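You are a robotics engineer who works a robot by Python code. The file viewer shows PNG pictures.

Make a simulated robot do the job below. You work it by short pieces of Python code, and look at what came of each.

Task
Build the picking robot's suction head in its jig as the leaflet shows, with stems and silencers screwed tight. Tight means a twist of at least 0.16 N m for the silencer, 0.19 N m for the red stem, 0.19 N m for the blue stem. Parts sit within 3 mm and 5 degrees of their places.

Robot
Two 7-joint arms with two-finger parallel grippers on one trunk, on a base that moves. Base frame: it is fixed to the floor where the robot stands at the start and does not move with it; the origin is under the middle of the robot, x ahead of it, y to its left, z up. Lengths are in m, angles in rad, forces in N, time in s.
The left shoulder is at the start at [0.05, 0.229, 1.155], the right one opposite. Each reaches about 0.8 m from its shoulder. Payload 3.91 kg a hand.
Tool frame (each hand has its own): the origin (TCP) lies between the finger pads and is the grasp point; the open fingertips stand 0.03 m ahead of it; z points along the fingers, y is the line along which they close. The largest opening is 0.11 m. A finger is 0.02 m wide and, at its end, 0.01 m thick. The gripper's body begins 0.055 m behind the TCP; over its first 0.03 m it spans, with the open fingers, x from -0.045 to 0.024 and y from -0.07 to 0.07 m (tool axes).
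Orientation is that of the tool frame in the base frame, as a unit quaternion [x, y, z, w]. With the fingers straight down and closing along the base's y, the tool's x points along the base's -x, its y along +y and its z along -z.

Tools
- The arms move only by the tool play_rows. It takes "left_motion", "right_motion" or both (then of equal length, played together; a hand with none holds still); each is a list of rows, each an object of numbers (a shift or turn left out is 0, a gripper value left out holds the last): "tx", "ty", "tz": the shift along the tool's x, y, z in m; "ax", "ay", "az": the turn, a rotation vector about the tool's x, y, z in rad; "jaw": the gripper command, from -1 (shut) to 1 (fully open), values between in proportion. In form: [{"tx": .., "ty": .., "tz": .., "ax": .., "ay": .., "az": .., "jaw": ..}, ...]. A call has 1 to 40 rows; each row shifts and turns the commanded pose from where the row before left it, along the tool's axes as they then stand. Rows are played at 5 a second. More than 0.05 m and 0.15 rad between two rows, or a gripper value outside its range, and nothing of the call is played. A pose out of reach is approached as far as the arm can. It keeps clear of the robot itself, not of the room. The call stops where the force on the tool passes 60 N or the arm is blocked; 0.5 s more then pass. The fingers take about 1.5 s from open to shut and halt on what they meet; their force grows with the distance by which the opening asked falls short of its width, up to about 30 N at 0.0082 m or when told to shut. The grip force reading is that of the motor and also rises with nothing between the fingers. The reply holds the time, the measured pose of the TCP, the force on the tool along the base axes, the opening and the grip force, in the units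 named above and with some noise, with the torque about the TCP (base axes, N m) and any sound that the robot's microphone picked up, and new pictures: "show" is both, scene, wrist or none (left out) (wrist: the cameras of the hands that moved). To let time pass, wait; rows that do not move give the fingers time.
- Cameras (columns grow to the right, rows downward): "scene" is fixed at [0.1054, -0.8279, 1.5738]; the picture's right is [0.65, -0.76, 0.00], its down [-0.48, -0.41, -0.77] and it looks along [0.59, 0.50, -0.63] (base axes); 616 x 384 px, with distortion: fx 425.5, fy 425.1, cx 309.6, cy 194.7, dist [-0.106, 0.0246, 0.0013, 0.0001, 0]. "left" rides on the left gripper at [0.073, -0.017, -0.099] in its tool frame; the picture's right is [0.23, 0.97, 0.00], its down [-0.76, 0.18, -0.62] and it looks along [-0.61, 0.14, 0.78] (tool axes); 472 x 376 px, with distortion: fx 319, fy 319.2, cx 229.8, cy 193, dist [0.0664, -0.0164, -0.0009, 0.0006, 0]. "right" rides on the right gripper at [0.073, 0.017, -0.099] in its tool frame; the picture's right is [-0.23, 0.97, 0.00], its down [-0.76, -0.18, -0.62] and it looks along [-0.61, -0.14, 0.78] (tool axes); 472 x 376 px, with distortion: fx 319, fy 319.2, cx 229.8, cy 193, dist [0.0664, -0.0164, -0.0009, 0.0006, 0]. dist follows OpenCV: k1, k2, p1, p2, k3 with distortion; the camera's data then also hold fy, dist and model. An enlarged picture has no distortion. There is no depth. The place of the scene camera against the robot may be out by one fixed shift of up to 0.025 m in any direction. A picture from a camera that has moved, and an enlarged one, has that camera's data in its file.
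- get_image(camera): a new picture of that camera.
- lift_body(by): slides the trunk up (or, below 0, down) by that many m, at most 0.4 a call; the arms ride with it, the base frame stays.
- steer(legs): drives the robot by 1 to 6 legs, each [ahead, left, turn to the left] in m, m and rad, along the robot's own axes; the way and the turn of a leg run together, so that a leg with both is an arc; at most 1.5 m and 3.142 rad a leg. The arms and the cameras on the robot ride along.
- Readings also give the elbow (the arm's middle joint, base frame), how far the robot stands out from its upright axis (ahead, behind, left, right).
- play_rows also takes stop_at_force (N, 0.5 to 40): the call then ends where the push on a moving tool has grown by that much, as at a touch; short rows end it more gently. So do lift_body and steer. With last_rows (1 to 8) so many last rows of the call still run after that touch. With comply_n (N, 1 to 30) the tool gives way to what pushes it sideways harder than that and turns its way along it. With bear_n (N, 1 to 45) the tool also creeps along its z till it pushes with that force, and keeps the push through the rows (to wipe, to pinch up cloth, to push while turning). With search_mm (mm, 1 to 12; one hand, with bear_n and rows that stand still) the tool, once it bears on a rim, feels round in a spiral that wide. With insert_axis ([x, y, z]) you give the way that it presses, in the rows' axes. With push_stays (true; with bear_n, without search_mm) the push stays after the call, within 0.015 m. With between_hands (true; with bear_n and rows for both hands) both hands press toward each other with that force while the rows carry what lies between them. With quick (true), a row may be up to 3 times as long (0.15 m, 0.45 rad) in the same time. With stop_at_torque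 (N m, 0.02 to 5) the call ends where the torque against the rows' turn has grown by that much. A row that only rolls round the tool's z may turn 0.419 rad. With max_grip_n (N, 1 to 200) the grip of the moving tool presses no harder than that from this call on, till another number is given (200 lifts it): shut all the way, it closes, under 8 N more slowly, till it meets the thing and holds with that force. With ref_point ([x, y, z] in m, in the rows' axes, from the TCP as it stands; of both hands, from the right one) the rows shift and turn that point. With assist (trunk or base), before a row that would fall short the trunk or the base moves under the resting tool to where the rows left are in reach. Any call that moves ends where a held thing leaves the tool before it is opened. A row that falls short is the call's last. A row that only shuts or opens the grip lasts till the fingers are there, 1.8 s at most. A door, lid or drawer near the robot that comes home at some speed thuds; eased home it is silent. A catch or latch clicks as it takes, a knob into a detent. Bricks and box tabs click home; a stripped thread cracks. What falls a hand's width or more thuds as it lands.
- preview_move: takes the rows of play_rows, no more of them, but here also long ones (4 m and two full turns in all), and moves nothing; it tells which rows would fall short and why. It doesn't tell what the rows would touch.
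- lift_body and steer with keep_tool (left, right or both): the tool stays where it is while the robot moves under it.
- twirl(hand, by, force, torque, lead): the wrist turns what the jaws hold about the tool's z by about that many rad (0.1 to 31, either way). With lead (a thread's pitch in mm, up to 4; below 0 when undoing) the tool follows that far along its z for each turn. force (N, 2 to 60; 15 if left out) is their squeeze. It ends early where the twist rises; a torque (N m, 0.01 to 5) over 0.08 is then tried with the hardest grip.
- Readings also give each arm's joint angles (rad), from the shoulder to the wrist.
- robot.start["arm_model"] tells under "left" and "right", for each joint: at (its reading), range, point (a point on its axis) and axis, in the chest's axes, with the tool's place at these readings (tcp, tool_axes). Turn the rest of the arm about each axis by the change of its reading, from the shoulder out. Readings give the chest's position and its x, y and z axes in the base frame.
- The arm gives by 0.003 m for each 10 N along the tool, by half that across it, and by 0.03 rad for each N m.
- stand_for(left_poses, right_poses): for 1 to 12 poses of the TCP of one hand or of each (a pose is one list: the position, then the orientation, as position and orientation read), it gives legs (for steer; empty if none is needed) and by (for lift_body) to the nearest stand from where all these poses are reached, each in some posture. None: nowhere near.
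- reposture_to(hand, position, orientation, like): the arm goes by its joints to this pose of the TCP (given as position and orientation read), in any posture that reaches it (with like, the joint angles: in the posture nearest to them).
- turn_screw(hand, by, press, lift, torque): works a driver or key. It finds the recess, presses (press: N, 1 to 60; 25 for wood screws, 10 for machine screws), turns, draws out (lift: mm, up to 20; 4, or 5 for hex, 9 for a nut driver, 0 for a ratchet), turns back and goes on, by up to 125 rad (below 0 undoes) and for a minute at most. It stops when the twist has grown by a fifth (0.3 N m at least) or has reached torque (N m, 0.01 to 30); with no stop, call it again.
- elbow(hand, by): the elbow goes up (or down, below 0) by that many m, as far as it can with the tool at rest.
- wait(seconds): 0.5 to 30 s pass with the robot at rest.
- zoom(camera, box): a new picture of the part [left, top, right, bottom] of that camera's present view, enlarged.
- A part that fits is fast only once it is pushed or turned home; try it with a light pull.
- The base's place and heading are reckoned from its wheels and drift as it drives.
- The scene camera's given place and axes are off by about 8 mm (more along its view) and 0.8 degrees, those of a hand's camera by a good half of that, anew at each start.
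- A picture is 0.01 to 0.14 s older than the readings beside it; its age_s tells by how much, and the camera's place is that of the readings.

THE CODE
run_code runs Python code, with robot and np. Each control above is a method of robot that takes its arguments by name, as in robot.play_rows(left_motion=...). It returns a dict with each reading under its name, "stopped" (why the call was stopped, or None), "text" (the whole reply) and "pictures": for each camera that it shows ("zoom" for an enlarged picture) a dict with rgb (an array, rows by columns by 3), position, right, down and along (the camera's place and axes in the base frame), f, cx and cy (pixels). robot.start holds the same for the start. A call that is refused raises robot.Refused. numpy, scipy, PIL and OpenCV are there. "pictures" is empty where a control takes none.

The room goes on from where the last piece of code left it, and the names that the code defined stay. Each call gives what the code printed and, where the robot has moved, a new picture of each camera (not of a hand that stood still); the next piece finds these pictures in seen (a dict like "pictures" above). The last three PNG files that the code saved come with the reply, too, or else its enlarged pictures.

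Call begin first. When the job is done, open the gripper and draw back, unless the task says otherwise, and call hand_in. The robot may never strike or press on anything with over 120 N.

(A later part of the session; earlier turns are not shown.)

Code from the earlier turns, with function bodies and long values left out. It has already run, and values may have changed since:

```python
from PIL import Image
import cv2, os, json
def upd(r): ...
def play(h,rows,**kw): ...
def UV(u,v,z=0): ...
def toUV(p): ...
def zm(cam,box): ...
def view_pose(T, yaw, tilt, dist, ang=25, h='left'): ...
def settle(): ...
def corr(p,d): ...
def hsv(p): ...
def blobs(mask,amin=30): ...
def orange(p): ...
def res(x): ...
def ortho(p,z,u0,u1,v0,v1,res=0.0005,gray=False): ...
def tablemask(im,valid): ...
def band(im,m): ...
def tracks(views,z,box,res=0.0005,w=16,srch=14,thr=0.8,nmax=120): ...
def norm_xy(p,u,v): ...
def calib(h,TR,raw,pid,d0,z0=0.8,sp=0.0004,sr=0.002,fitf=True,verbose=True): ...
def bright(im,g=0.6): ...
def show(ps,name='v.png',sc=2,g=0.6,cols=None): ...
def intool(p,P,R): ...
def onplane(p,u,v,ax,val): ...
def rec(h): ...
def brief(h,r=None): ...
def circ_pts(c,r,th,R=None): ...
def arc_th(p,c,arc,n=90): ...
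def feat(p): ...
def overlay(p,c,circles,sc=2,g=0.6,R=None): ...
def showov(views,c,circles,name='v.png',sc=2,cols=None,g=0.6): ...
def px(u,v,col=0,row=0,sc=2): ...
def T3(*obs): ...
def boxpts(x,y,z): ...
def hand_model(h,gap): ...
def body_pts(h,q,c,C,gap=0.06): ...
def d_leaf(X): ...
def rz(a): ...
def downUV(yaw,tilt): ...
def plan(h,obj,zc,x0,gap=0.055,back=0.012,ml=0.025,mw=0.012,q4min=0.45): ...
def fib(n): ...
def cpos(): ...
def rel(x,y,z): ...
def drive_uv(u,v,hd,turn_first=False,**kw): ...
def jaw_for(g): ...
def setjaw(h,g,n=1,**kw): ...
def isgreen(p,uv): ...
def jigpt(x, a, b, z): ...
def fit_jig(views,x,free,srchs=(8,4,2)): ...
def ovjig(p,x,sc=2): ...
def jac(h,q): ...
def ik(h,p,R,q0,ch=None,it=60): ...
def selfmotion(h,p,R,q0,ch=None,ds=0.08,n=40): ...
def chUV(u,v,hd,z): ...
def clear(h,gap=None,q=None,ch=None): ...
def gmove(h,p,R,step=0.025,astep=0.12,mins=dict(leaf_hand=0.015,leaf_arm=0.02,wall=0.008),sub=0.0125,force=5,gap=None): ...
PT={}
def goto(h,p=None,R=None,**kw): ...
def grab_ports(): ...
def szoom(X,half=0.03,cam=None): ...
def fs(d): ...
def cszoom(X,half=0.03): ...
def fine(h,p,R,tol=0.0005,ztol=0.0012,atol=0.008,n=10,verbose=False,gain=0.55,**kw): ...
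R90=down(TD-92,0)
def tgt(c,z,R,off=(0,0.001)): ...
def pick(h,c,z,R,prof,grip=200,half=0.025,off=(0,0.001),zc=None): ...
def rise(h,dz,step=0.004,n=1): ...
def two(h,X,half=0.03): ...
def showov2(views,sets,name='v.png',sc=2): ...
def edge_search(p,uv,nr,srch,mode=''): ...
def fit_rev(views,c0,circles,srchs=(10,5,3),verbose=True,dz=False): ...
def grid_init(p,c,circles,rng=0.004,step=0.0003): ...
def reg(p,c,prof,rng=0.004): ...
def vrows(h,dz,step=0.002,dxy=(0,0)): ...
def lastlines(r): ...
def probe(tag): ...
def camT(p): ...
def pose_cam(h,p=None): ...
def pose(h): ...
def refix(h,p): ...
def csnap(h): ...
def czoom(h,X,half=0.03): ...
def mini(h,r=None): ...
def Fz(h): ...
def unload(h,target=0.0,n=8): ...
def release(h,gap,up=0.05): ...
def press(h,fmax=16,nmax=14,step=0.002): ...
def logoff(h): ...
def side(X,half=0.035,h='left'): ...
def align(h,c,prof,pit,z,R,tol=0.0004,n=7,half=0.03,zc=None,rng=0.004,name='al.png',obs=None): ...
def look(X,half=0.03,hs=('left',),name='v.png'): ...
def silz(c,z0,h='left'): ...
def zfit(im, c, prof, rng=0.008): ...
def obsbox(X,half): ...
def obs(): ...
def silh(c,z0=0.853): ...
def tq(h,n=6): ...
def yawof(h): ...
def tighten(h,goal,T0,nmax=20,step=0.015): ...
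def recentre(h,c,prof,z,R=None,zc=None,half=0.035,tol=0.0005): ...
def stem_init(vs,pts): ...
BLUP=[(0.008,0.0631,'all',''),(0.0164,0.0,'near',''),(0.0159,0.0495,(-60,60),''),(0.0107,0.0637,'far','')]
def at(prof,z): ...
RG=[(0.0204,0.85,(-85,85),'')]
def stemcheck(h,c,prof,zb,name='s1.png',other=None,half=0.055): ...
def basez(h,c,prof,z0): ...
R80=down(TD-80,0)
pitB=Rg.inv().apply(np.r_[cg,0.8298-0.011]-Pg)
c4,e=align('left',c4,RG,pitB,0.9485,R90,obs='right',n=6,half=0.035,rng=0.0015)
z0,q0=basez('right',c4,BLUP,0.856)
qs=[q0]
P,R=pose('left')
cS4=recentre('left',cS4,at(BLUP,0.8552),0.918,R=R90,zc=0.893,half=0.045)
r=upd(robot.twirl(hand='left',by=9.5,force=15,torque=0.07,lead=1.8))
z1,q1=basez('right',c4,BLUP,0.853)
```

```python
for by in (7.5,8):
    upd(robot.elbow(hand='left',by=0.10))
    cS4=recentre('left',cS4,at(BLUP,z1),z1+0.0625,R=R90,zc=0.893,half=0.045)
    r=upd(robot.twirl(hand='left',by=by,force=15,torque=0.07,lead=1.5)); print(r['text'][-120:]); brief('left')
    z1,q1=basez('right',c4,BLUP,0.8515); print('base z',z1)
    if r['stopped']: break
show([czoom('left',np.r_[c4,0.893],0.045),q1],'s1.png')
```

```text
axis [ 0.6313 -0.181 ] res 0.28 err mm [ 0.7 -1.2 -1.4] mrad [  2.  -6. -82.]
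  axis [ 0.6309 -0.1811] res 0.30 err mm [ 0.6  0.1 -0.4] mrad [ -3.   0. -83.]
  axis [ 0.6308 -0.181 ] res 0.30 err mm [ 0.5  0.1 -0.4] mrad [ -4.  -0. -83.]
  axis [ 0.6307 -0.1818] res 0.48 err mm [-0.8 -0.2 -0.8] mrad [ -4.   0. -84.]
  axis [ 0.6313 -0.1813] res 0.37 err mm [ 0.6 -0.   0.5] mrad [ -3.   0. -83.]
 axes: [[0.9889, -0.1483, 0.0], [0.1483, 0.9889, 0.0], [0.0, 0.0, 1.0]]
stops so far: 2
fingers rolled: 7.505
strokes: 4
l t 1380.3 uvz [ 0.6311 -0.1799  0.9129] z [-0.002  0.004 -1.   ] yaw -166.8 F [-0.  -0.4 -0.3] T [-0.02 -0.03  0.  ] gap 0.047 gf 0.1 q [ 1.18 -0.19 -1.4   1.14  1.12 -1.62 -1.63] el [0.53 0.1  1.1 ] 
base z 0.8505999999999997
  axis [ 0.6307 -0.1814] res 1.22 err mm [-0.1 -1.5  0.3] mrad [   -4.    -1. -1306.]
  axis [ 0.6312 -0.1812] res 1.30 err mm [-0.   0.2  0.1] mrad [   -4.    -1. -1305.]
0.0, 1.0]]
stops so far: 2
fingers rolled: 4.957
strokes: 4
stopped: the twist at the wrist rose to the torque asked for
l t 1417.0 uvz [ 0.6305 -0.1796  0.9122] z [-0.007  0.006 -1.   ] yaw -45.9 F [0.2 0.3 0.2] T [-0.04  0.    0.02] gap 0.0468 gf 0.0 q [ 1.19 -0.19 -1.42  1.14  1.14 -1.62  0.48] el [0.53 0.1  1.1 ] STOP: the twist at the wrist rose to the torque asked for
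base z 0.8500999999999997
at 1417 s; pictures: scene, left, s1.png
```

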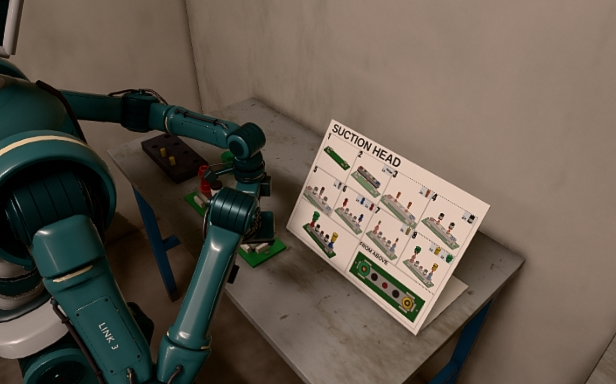

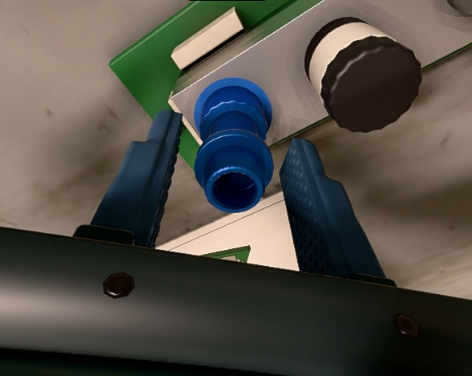

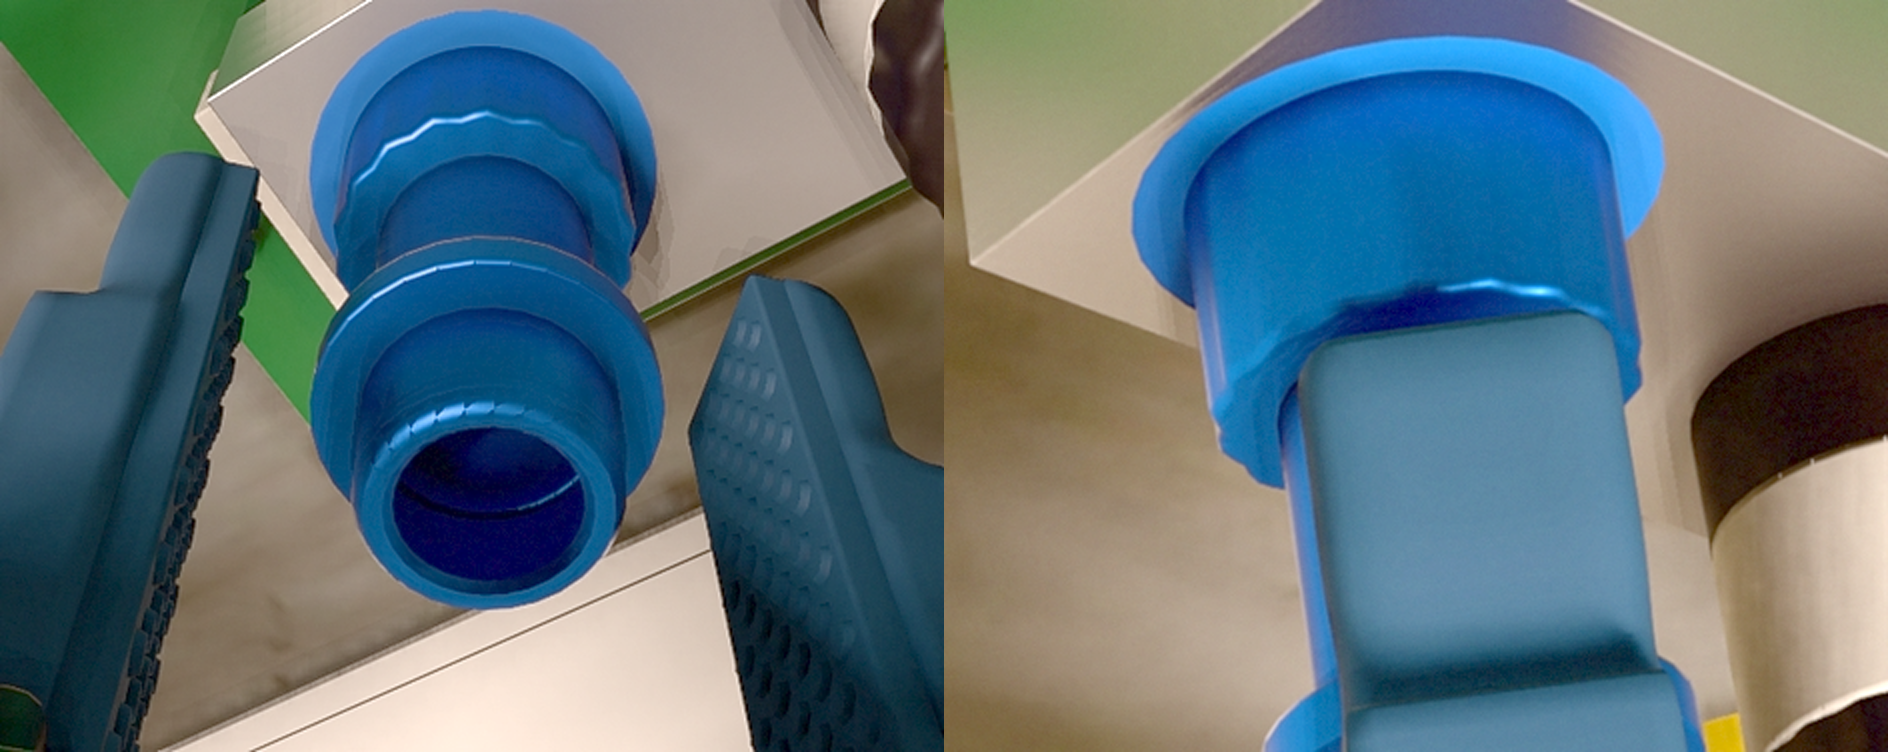

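```python
upd(robot.elbow(hand='left',by=0.09))
goto('left',np.r_[cS4,0.912],R80,step=0.004,stop_at_force=5)
cS4=recentre('left',cS4,at(BLUP,0.85),0.912,R=R80,zc=0.893,half=0.045)
T0=tq('left',10); print(T0)
play('left',[{'jaw':-1}],max_grip_n=200); upd(robot.wait(seconds=0.6)); brief('left')
print(tq('left',6))
i0=czoom('left',np.r_[c4,0.885],0.04)
tighten('left',0.27,T0[0],nmax=8)
i1=czoom('left',np.r_[c4,0.885],0.04); show([i0,i1],'s1.png')
```

```text
l t 1419.9 uvz [ 0.6315 -0.1807  0.9121] z [ 0.002  0.002 -1.   ] yaw -79.8 F [-0.4 -0.5  0.7] T [-0.01 -0.01  0.  ] gap 0.0468 gf 0.0 q [ 1.53 -0.22 -1.89  1.14  1.66 -1.27 -0.04] el [0.55 0.09 1.19] 
  axis [ 0.6316 -0.1813] res 0.36 err mm [ 0.7  0.  -0.1] mrad [ 2. -3.  5.]
  axis [ 0.6316 -0.1812] res 0.34 err mm [ 0.7  0.1 -0.1] mrad [ 2. -3.  6.]
  axis [ 0.631  -0.1811] res 0.30 err mm [0.1 0.9 0.9] mrad [ 1. -3.  5.]
  axis [ 0.6317 -0.1811] res 0.37 err mm [-0.7 -0.1 -0.4] mrad [ 2. -3.  6.]
  axis [ 0.6317 -0.1802] res 0.31 err mm [-0.  -0.7 -0.2] mrad [ 2. -4.  6.]
(np.float64(-0.002000000000000001), np.float64(0.026000000000000002), array([ 0.235 , -0.0139, -0.11  ]), [])
l t 1430.7 uvz [ 0.6303 -0.1809  0.9121] z [-0.001  0.003 -1.   ] yaw -79.7 F [-2.6  0.6  1.2] T [-0.02  0.07 -0.01] gap 0.0301 gf 29.6 q [ 1.53 -0.22 -1.89  1.14  1.66 -1.28 -0.04] el [0.55 0.09 1.19] 
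(np.float64(0.011666666666666667), np.float64(0.01950783318453271), array([-2.5076, -0.0376,  0.0833]), [])
0.029 rad T 0.187 sd 0.013 [-4.1  0.3 -0.1] [] 
0.055 rad T 0.215 sd 0.015 [-3.9  1.4 -0.2] [] 
0.084 rad T 0.222 sd 0.025 [-4.2 -0.1 -0.3] [] 
0.111 rad T 0.249 sd 0.011 [-4.2 -0.1  0.3] [] 
0.143 rad T 0.262 sd 0.016 [-4.6 -0.3  0.2] [] 
0.173 rad T 0.297 sd 0.015 [-4.4 -0.5  0. ] [] 
final T 0.300
at 1462 s; pictures: scene, left, s1.png
```

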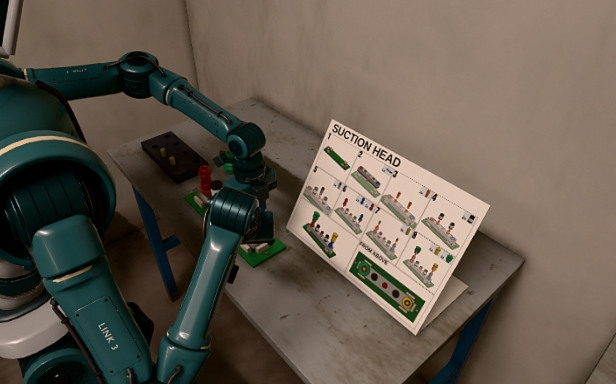

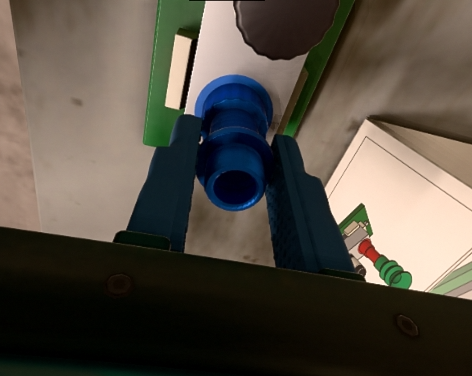

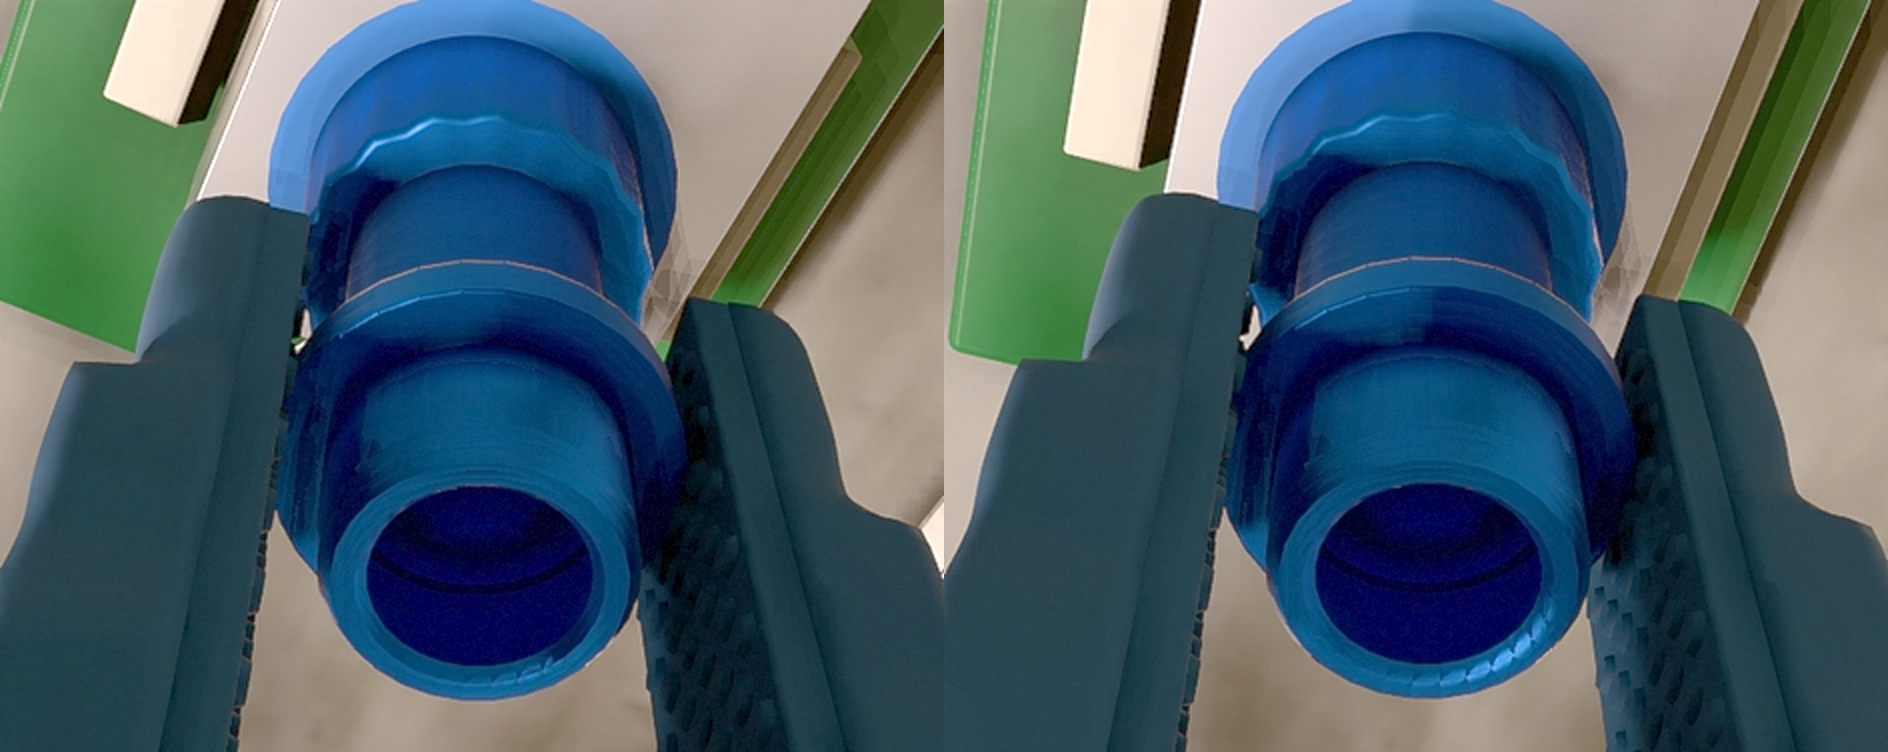

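```python
release('left',0.048,0.085)
ims=[robot.zoom(camera='scene',box=b)['pictures']['zoom']['rgb'] for b in ([365,212,425,272],[400,230,460,292])]
ims=[cv2.resize(bright(i,0.7),(900,900),interpolation=cv2.INTER_CUBIC) for i in ims]
Image.fromarray(np.hstack(ims)).save('leaf.png')
goto('left',UV(0.64,0.1,1.0),R90,step=0.03,jaw=jaw_for(0.035))
F1=UV(*PT['f1']); F2=UV(*PT['f2'])
goto('left',UV(0.635,0.244,0.97),R90,step=0.03)
goto('left',UV(0.635,0.244,0.915),R90,step=0.01,stop_at_force=4); settle()
vf1=[czoom('left',F1-[0,0,0.01],0.022)]
goto('left',UV(0.637,0.304,0.915),R90,step=0.01,stop_at_force=4); settle()
vf1.append(czoom('left',F1-[0,0,0.01],0.022)); vf2=[czoom('left',F2-[0,0,0.01],0.022)]
goto('left',UV(0.637,0.364,0.915),R90,step=0.01,stop_at_force=4); settle()
vf2.append(czoom('left',F2-[0,0,0.01],0.022))
sf=cszoom((F1+F2)/2-[0,0,0.01],0.06)
show(vf1+vf2,'s1.png',cols=2); show([sf],'s2.png')
```

```text
uvz [ 0.6307 -0.1804  0.9118] F [ 1.2  0.7 -0.2] T [0.01 0.   0.01] gap 0.0484 
l t 1470.5 uvz [0.6392 0.1004 0.9979] z [ 0.002 -0.002 -1.   ] yaw -92.2 F [0.3 0.  0. ] T [0.03 0.   0.03] gap 0.0352 gf 0.2 q [ 1.76  0.68 -1.86  1.86  1.67 -1.36 -0.47] el [0.5  0.36 1.25] 
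l t 1471.9 uvz [0.6347 0.2458 0.9719] z [ 0.001 -0.001 -1.   ] yaw -92.3 F [-0.3 -0.5  0.9] T [ 0.   -0.02 -0.01] gap 0.0352 gf 0.3 q [ 1.72  1.06 -1.92  1.87  1.58 -1.35 -0.82] el [0.41 0.44 1.23] 
l t 1474.6 uvz [0.635  0.244  0.9138] z [-0.002  0.001 -1.   ] yaw -91.5 F [-0.   0.3  0.1] T [-0.03  0.01  0.02] gap 0.0352 gf 0.2 q [ 1.6   1.02 -1.95  1.82  1.5  -1.23 -0.79] el [0.43 0.43 1.2 ] 
l t 1477.9 uvz [0.6386 0.3039 0.9155] z [-0.002 -0.001 -1.   ] yaw -92.1 F [ 0.8 -0.2 -0.1] T [-0.02 -0.03  0.02] gap 0.0352 gf 0.0 q [ 1.62  1.13 -1.96  1.75  1.53 -1.23 -0.99] el [0.4  0.45 1.21] 
l t 1481.3 uvz [0.6362 0.3641 0.9145] z [-0.003 -0.001 -1.   ] yaw -92.1 F [-1.5  0.5  0.1] T [ 0.01 -0.02  0.02] gap 0.0352 gf 0.1 q [ 1.61  1.22 -1.95  1.66  1.56 -1.24 -1.18] el [0.37 0.47 1.2 ]
at 1482 s; pictures: scene, left, leaf.png, s1.png, s2.png
```

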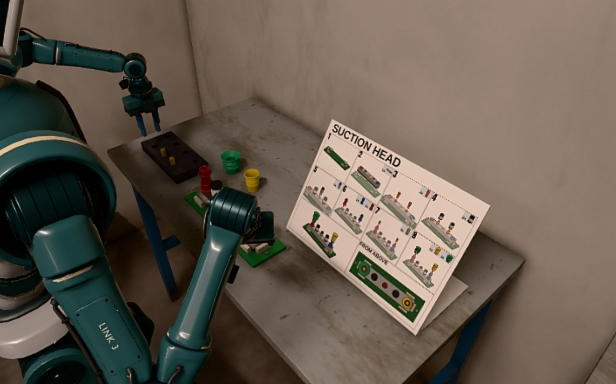

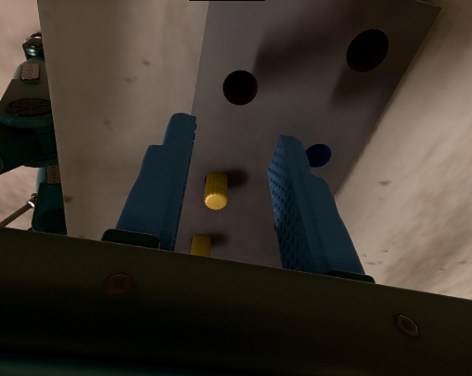

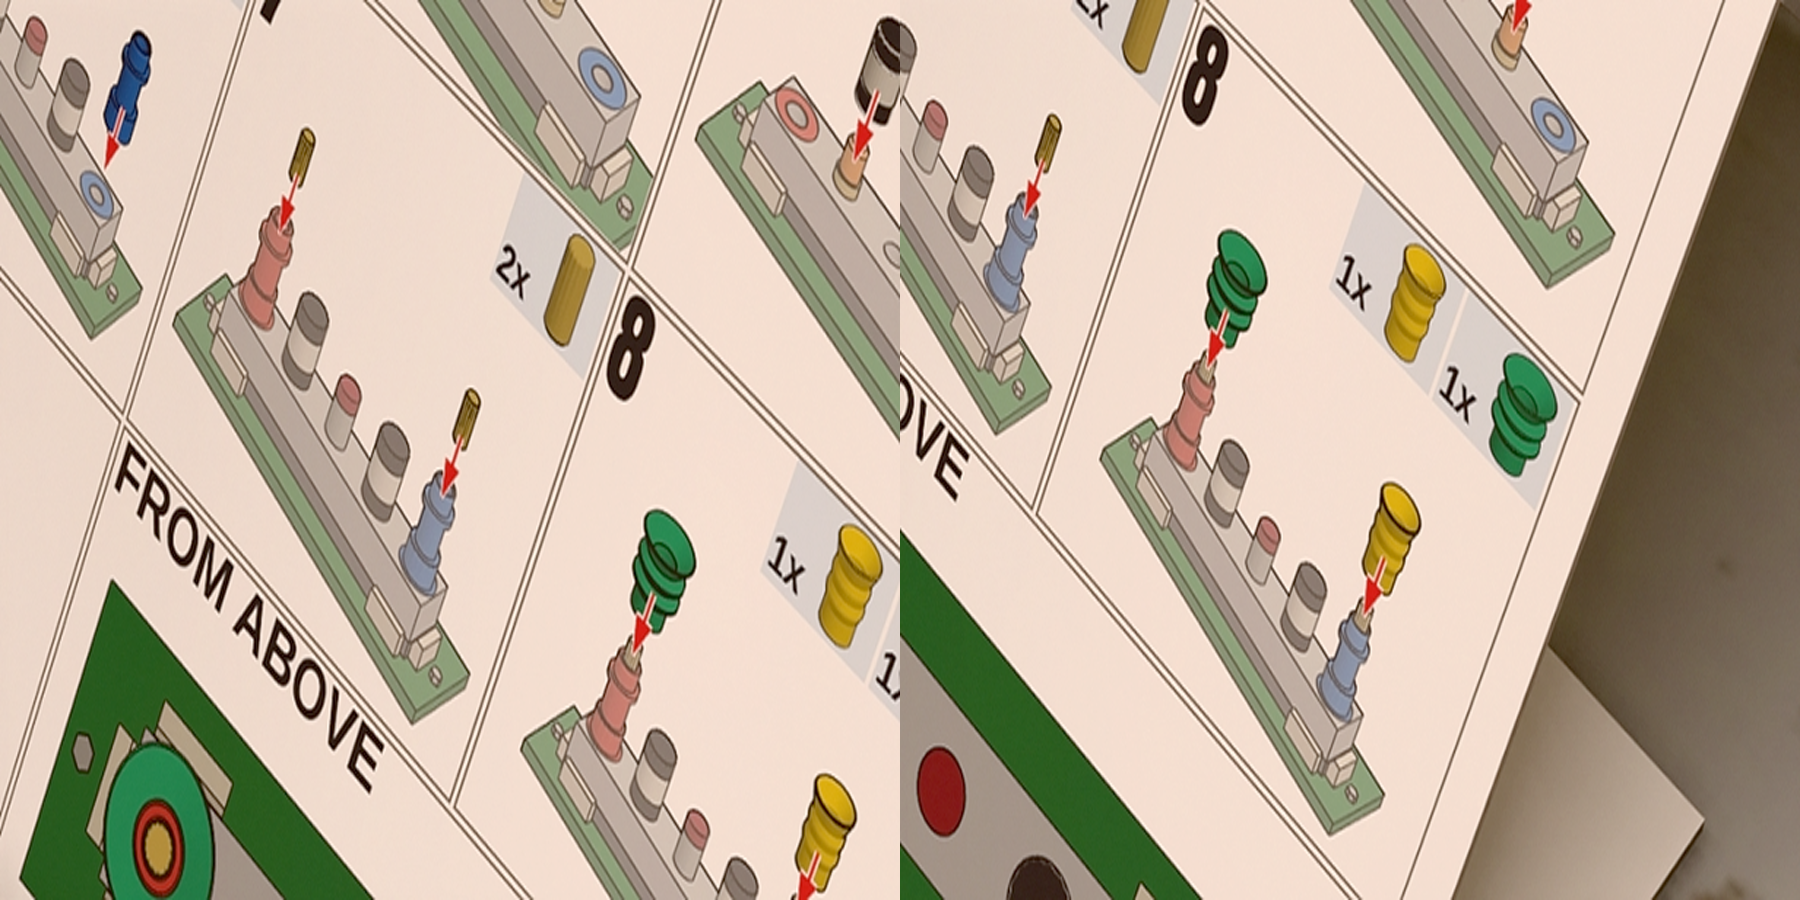

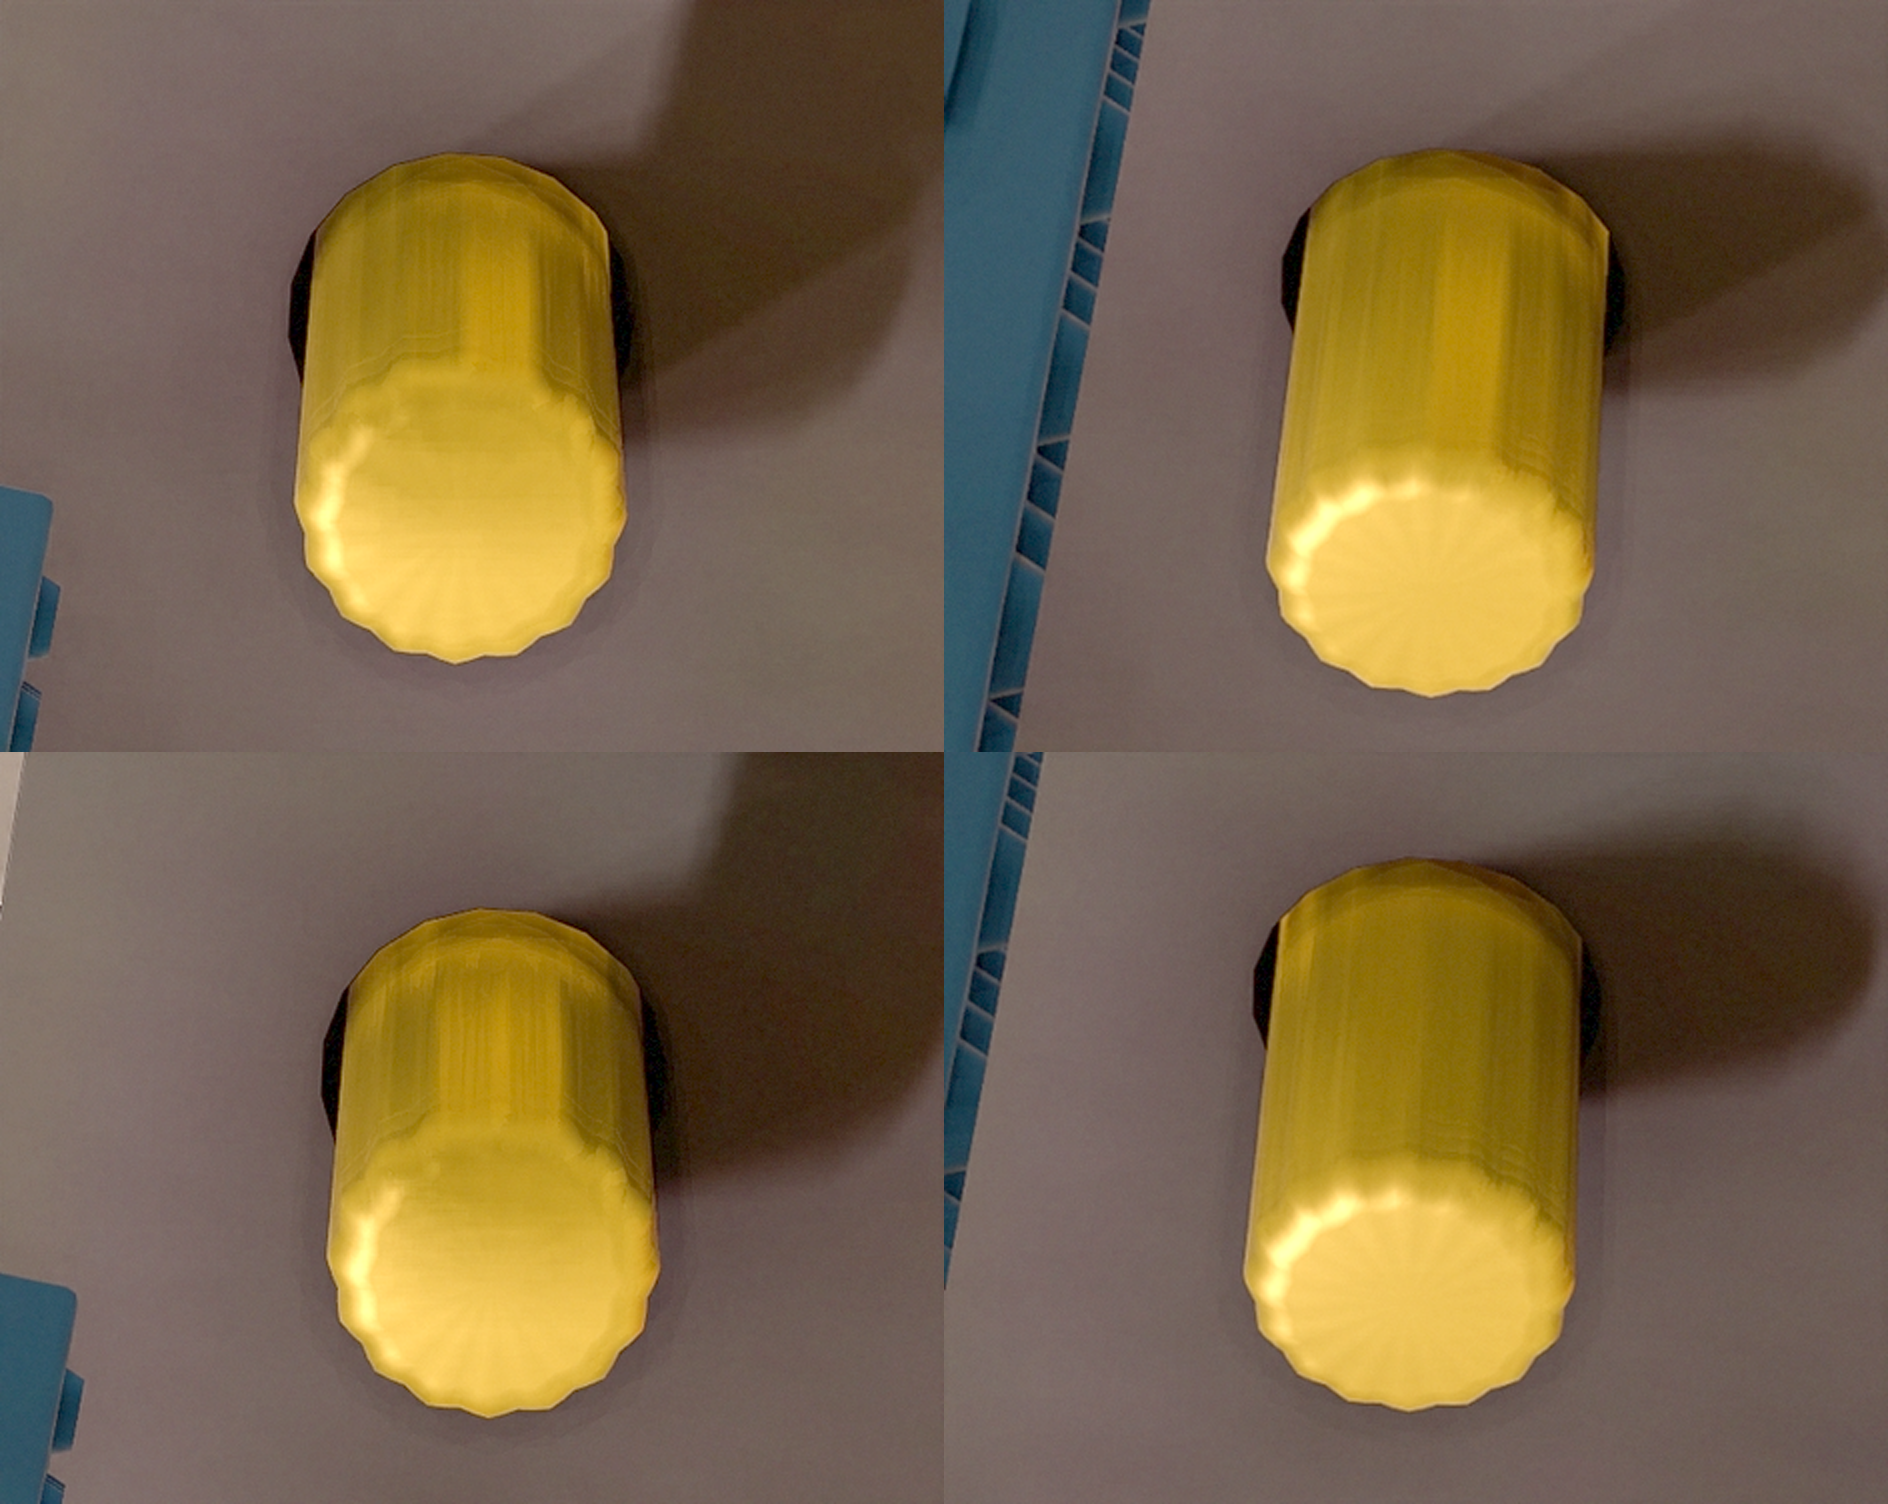

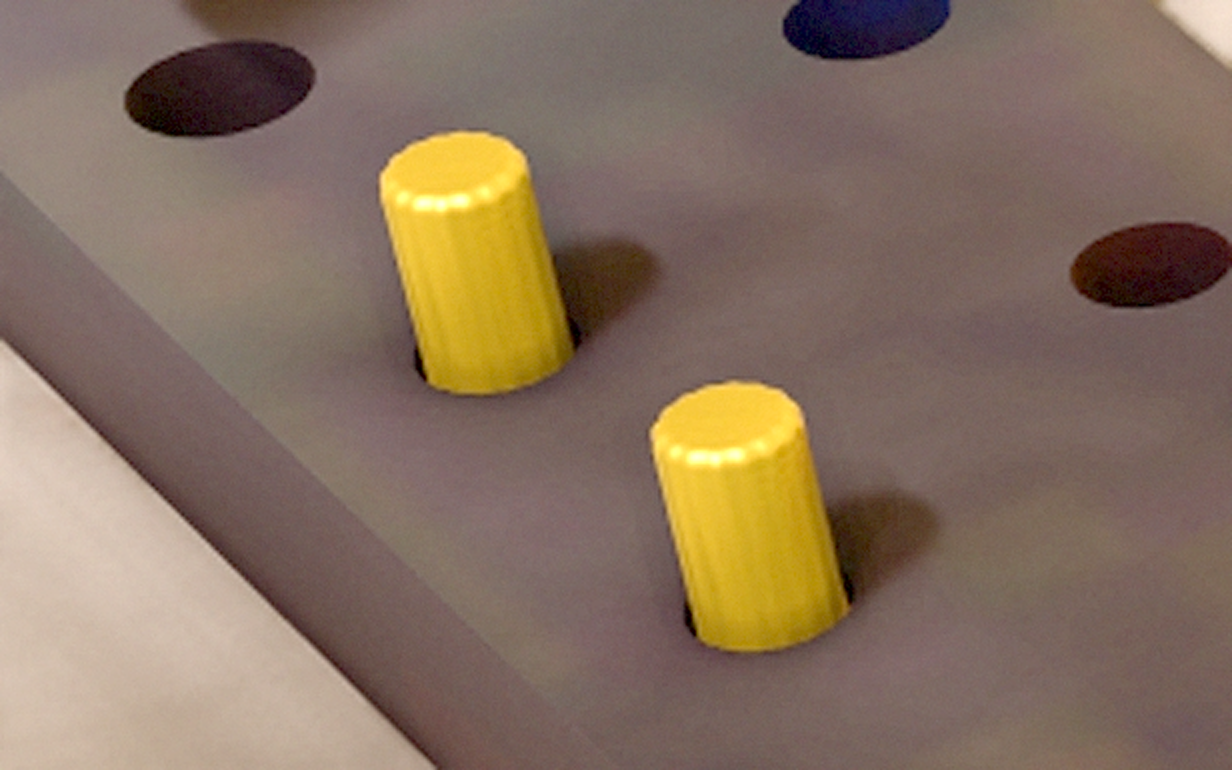

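```python
pf=[(0.0069,0.8515,(100,260),'rz'),(0.0079,0.83,(-50,50),'rz')]
cF1,PF1=fit_rev(vf1,F1[:2],[(0.0069,0.8515,'far','rz'),(0.0079,0.83,(-50,50),'rz')],srchs=(20,10,4))
cF2,PF2=fit_rev(vf2,F2[:2],[(0.0069,0.8515,'far','rz'),(0.0079,0.83,(-50,50),'rz')],srchs=(20,10,4))
showov2(vf1,[(cF1,PF1)],'s1.png'); showov2(vf2,[(cF2,PF2)],'s2.png')
```

```text
axis uv [0.6345 0.2407] circles [(0.0075, 0.8501), (0.0087, 0.8303)] med res 0.62
axis uv [0.6375 0.3012] circles [(0.0067, 0.8502), (0.0076, 0.8258)] med res 1.14
at 1482 s; pictures: s1.png, s2.png
```

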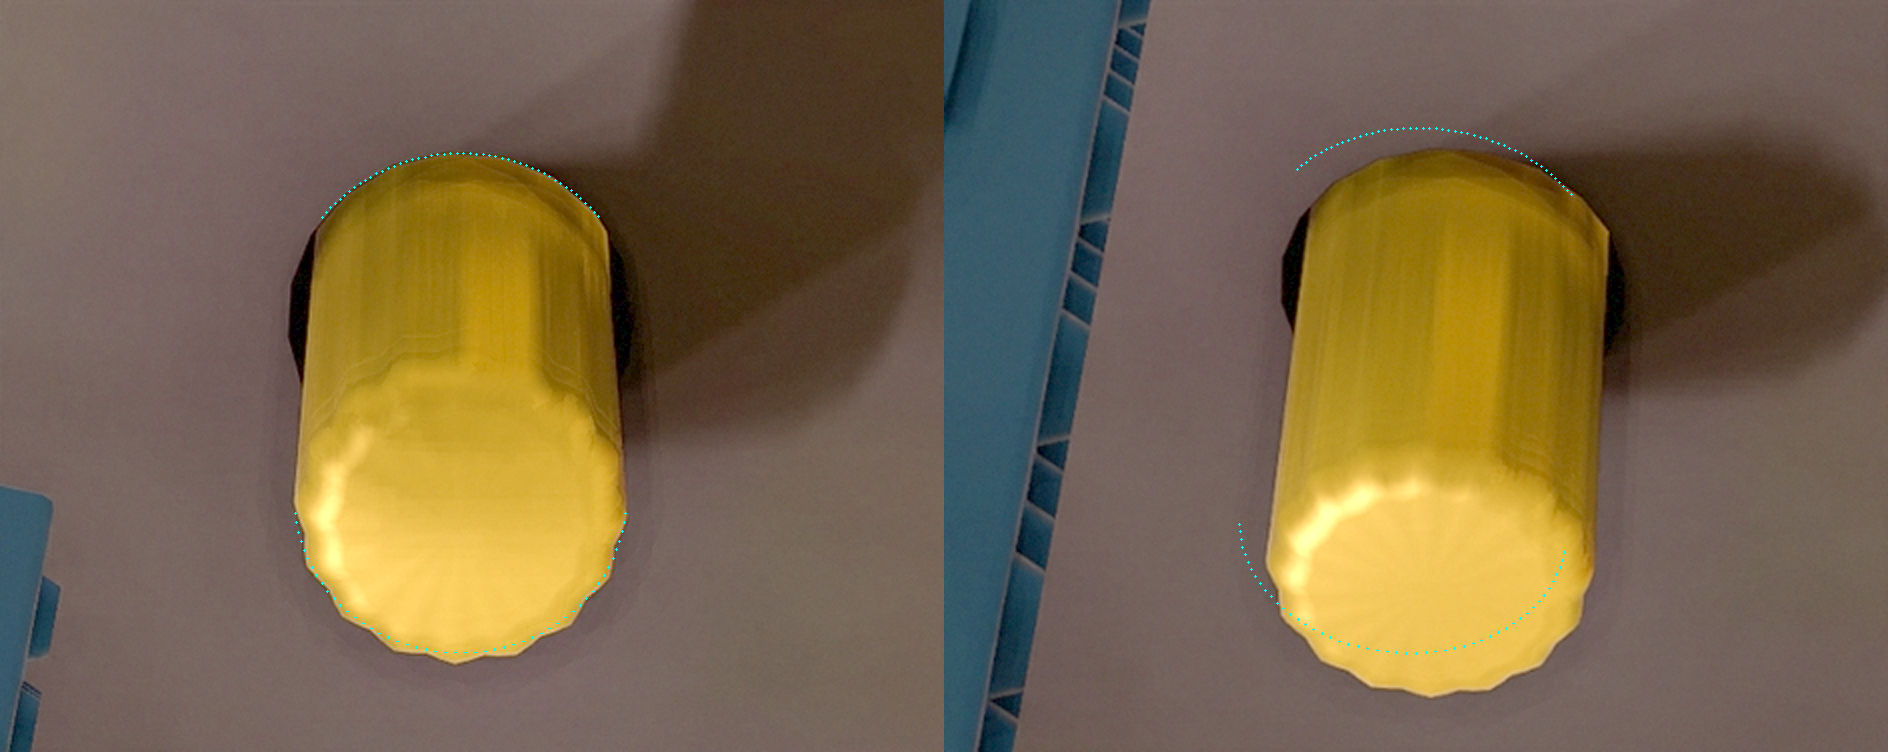

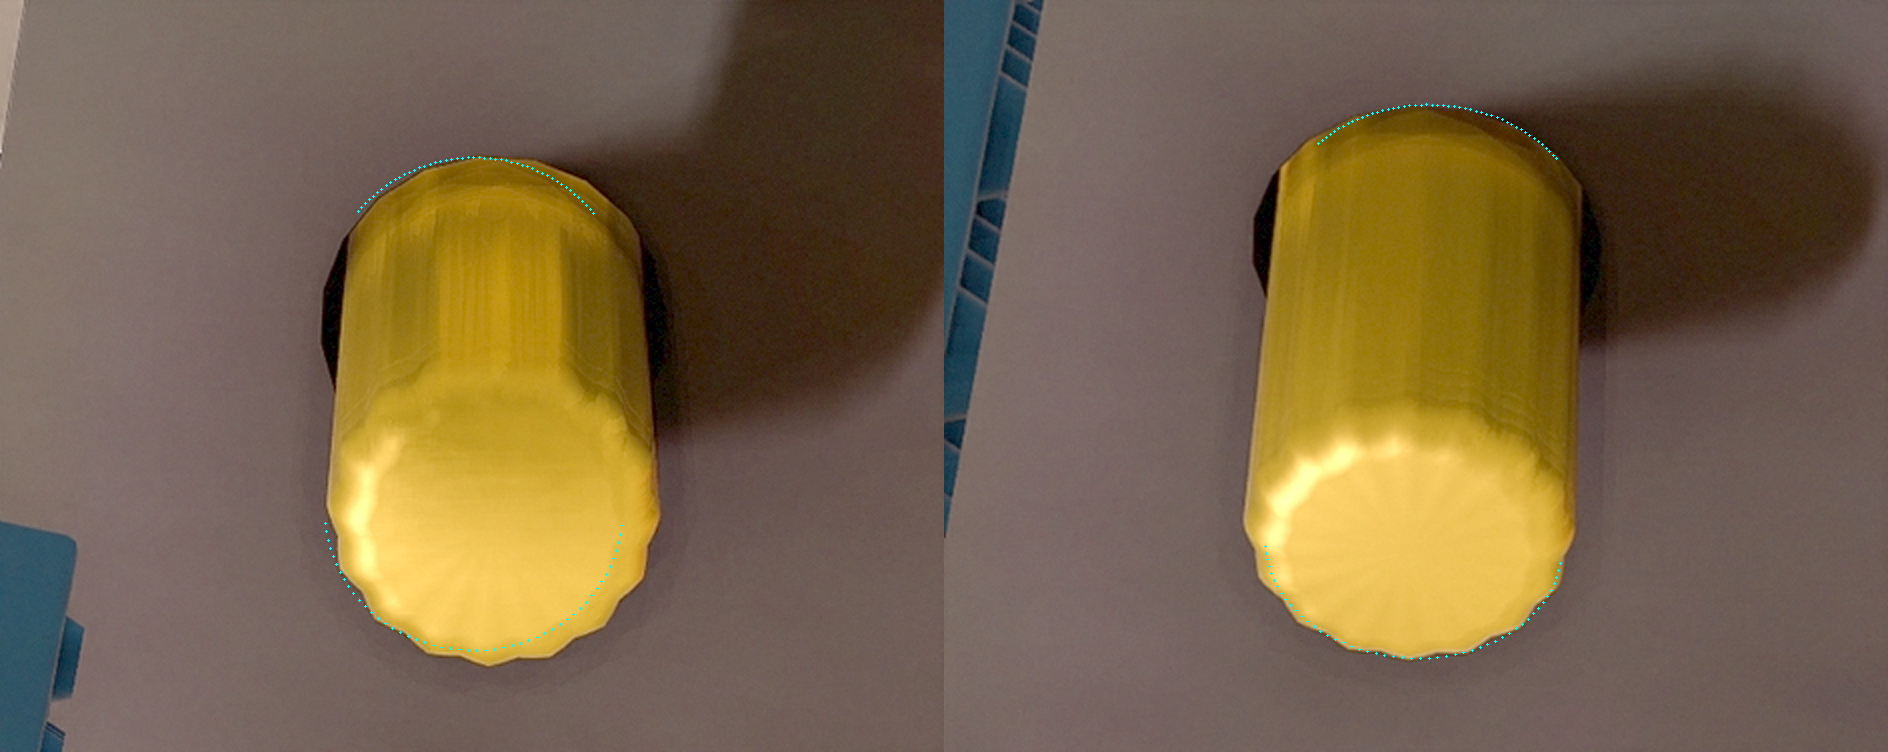

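```python
for v,F in ((vf1[0],F1),(vf1[1],F1),(vf2[0],F2),(vf2[1],F2)):
    hp=[(0.0086,0.83,(-100,100),'')]
    c=grid_init(v,F[:2],hp,0.005)
    c,pp=fit_rev([v],c,[(0.0086,0.83,(-100,100),'r'),(0.0075,0.851,'far','rz')],srchs=(10,6,3))
    if v is vf1[0]: cF1=c; p1=pp
    if v is vf2[0]: cF2=c; p2=pp
showov2([vf1[0]],[(cF1,p1)],'s1.png'); showov2([vf2[0]],[(cF2,p2)],'s2.png')
```

```text
axis uv [0.6345 0.2409] circles [(0.0085, 0.83), (0.0072, 0.8517)] med res 0.52
axis uv [0.636  0.2399] circles [(0.0085, 0.83), (0.0072, 0.8521)] med res 0.40
axis uv [0.6383 0.302 ] circles [(0.0085, 0.83), (0.0073, 0.8517)] med res 0.54
axis uv [0.6371 0.3031] circles [(0.0085, 0.83), (0.0071, 0.8519)] med res 0.43
at 1482 s; pictures: s1.png, s2.png
```

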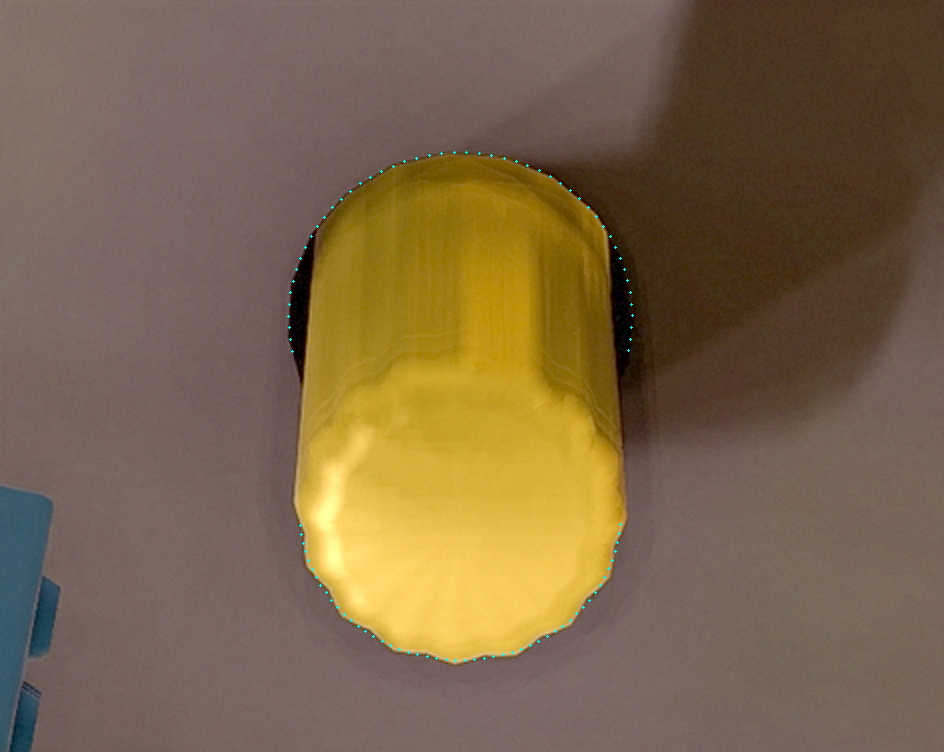

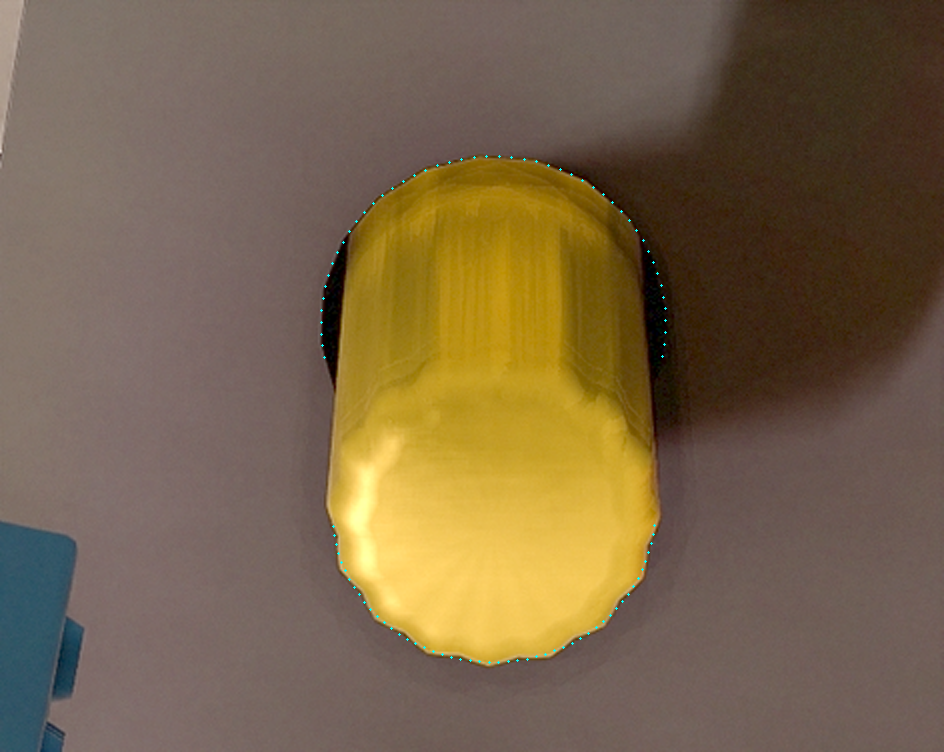

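```python
FILP=[(0.0085,0.83,(-100,100),''),(0.0072,0.8518,'far','')]
goto('left',np.r_[cF2,0.90],R90,step=0.01,stop_at_force=4,jaw=jaw_for(0.03))
cg,Pg,Rg=pick('left',cF2,0.870,R90,FILP,half=0.022,off=(0,0.0005),zc=0.842)
rise('left',0.03,n=3); settle()
P,R=pose('left'); dz=P[2]-Pg[2]
cc=(P+R.apply(Rg.inv().apply(np.r_[cg,0.835]-Pg)))
b1=czoom('left',cc,0.025); b2=cszoom(cc,0.05)
showov2([b1,b2],[(cc,[(0.0072,0.8518+dz,'far',''),(0.0073,0.816+dz,'near','')])],'s1.png')
```

```text
l t 1484.9 uvz [0.639  0.302  0.8998] z [ 0.005  0.007 -1.   ] yaw -92.0 F [ 0.  -0.2  0.4] T [-0.01 -0.    0.01] gap 0.0303 gf 0.0 q [ 1.59  1.11 -1.98  1.74  1.5  -1.18 -0.97] el [0.4  0.45 1.2 ] 
(6, array([-0.7, -0.6,  0. ]), array([0.9, 0.4, 1.3]))
before grip, in tool [-0.0003 -0.001   0.022 ]
l t 1491.3 uvz [0.6383 0.3023 0.8703] z [-0.001  0.001 -1.   ] yaw -92.0 F [-0.9  0.1 -0.8] T [-0.02  0.07 -0.02] gap 0.0136 gf 29.8 q [ 1.52  1.08 -1.98  1.69  1.48 -1.12 -0.98] el [0.41 0.45 1.19] 
after grip, in tool [-0.0002 -0.0005  0.0223]
l t 1492.4 uvz [0.6393 0.3016 0.8803] z [ 0.002  0.    -1.   ] yaw -91.9 F [-0.3 -0.4  0.1] T [0.01 0.   0.01] gap 0.0136 gf 30.2 q [ 1.53  1.09 -1.97  1.7   1.49 -1.14 -0.98] el [0.41 0.45 1.19] 
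l t 1493.4 uvz [0.6375 0.3018 0.8903] z [ 0. -0. -1.] yaw -92.0 F [0.1 0.5 0.3] T [-0.02  0.01  0.  ] gap 0.0136 gf 30.3 q [ 1.55  1.1  -1.96  1.72  1.5  -1.17 -0.98] el [0.41 0.45 1.2 ] 
l t 1494.5 uvz [0.6385 0.3029 0.9006] z [ 0. -0. -1.] yaw -92.0 F [0.2 1.2 0.1] T [ 0.   -0.01 -0.02] gap 0.0136 gf 30.2 q [ 1.57  1.12 -1.95  1.73  1.51 -1.19 -0.98] el [0.4  0.45 1.2 ]
at 1495 s; pictures: scene, left, pick.png, s1.png
```

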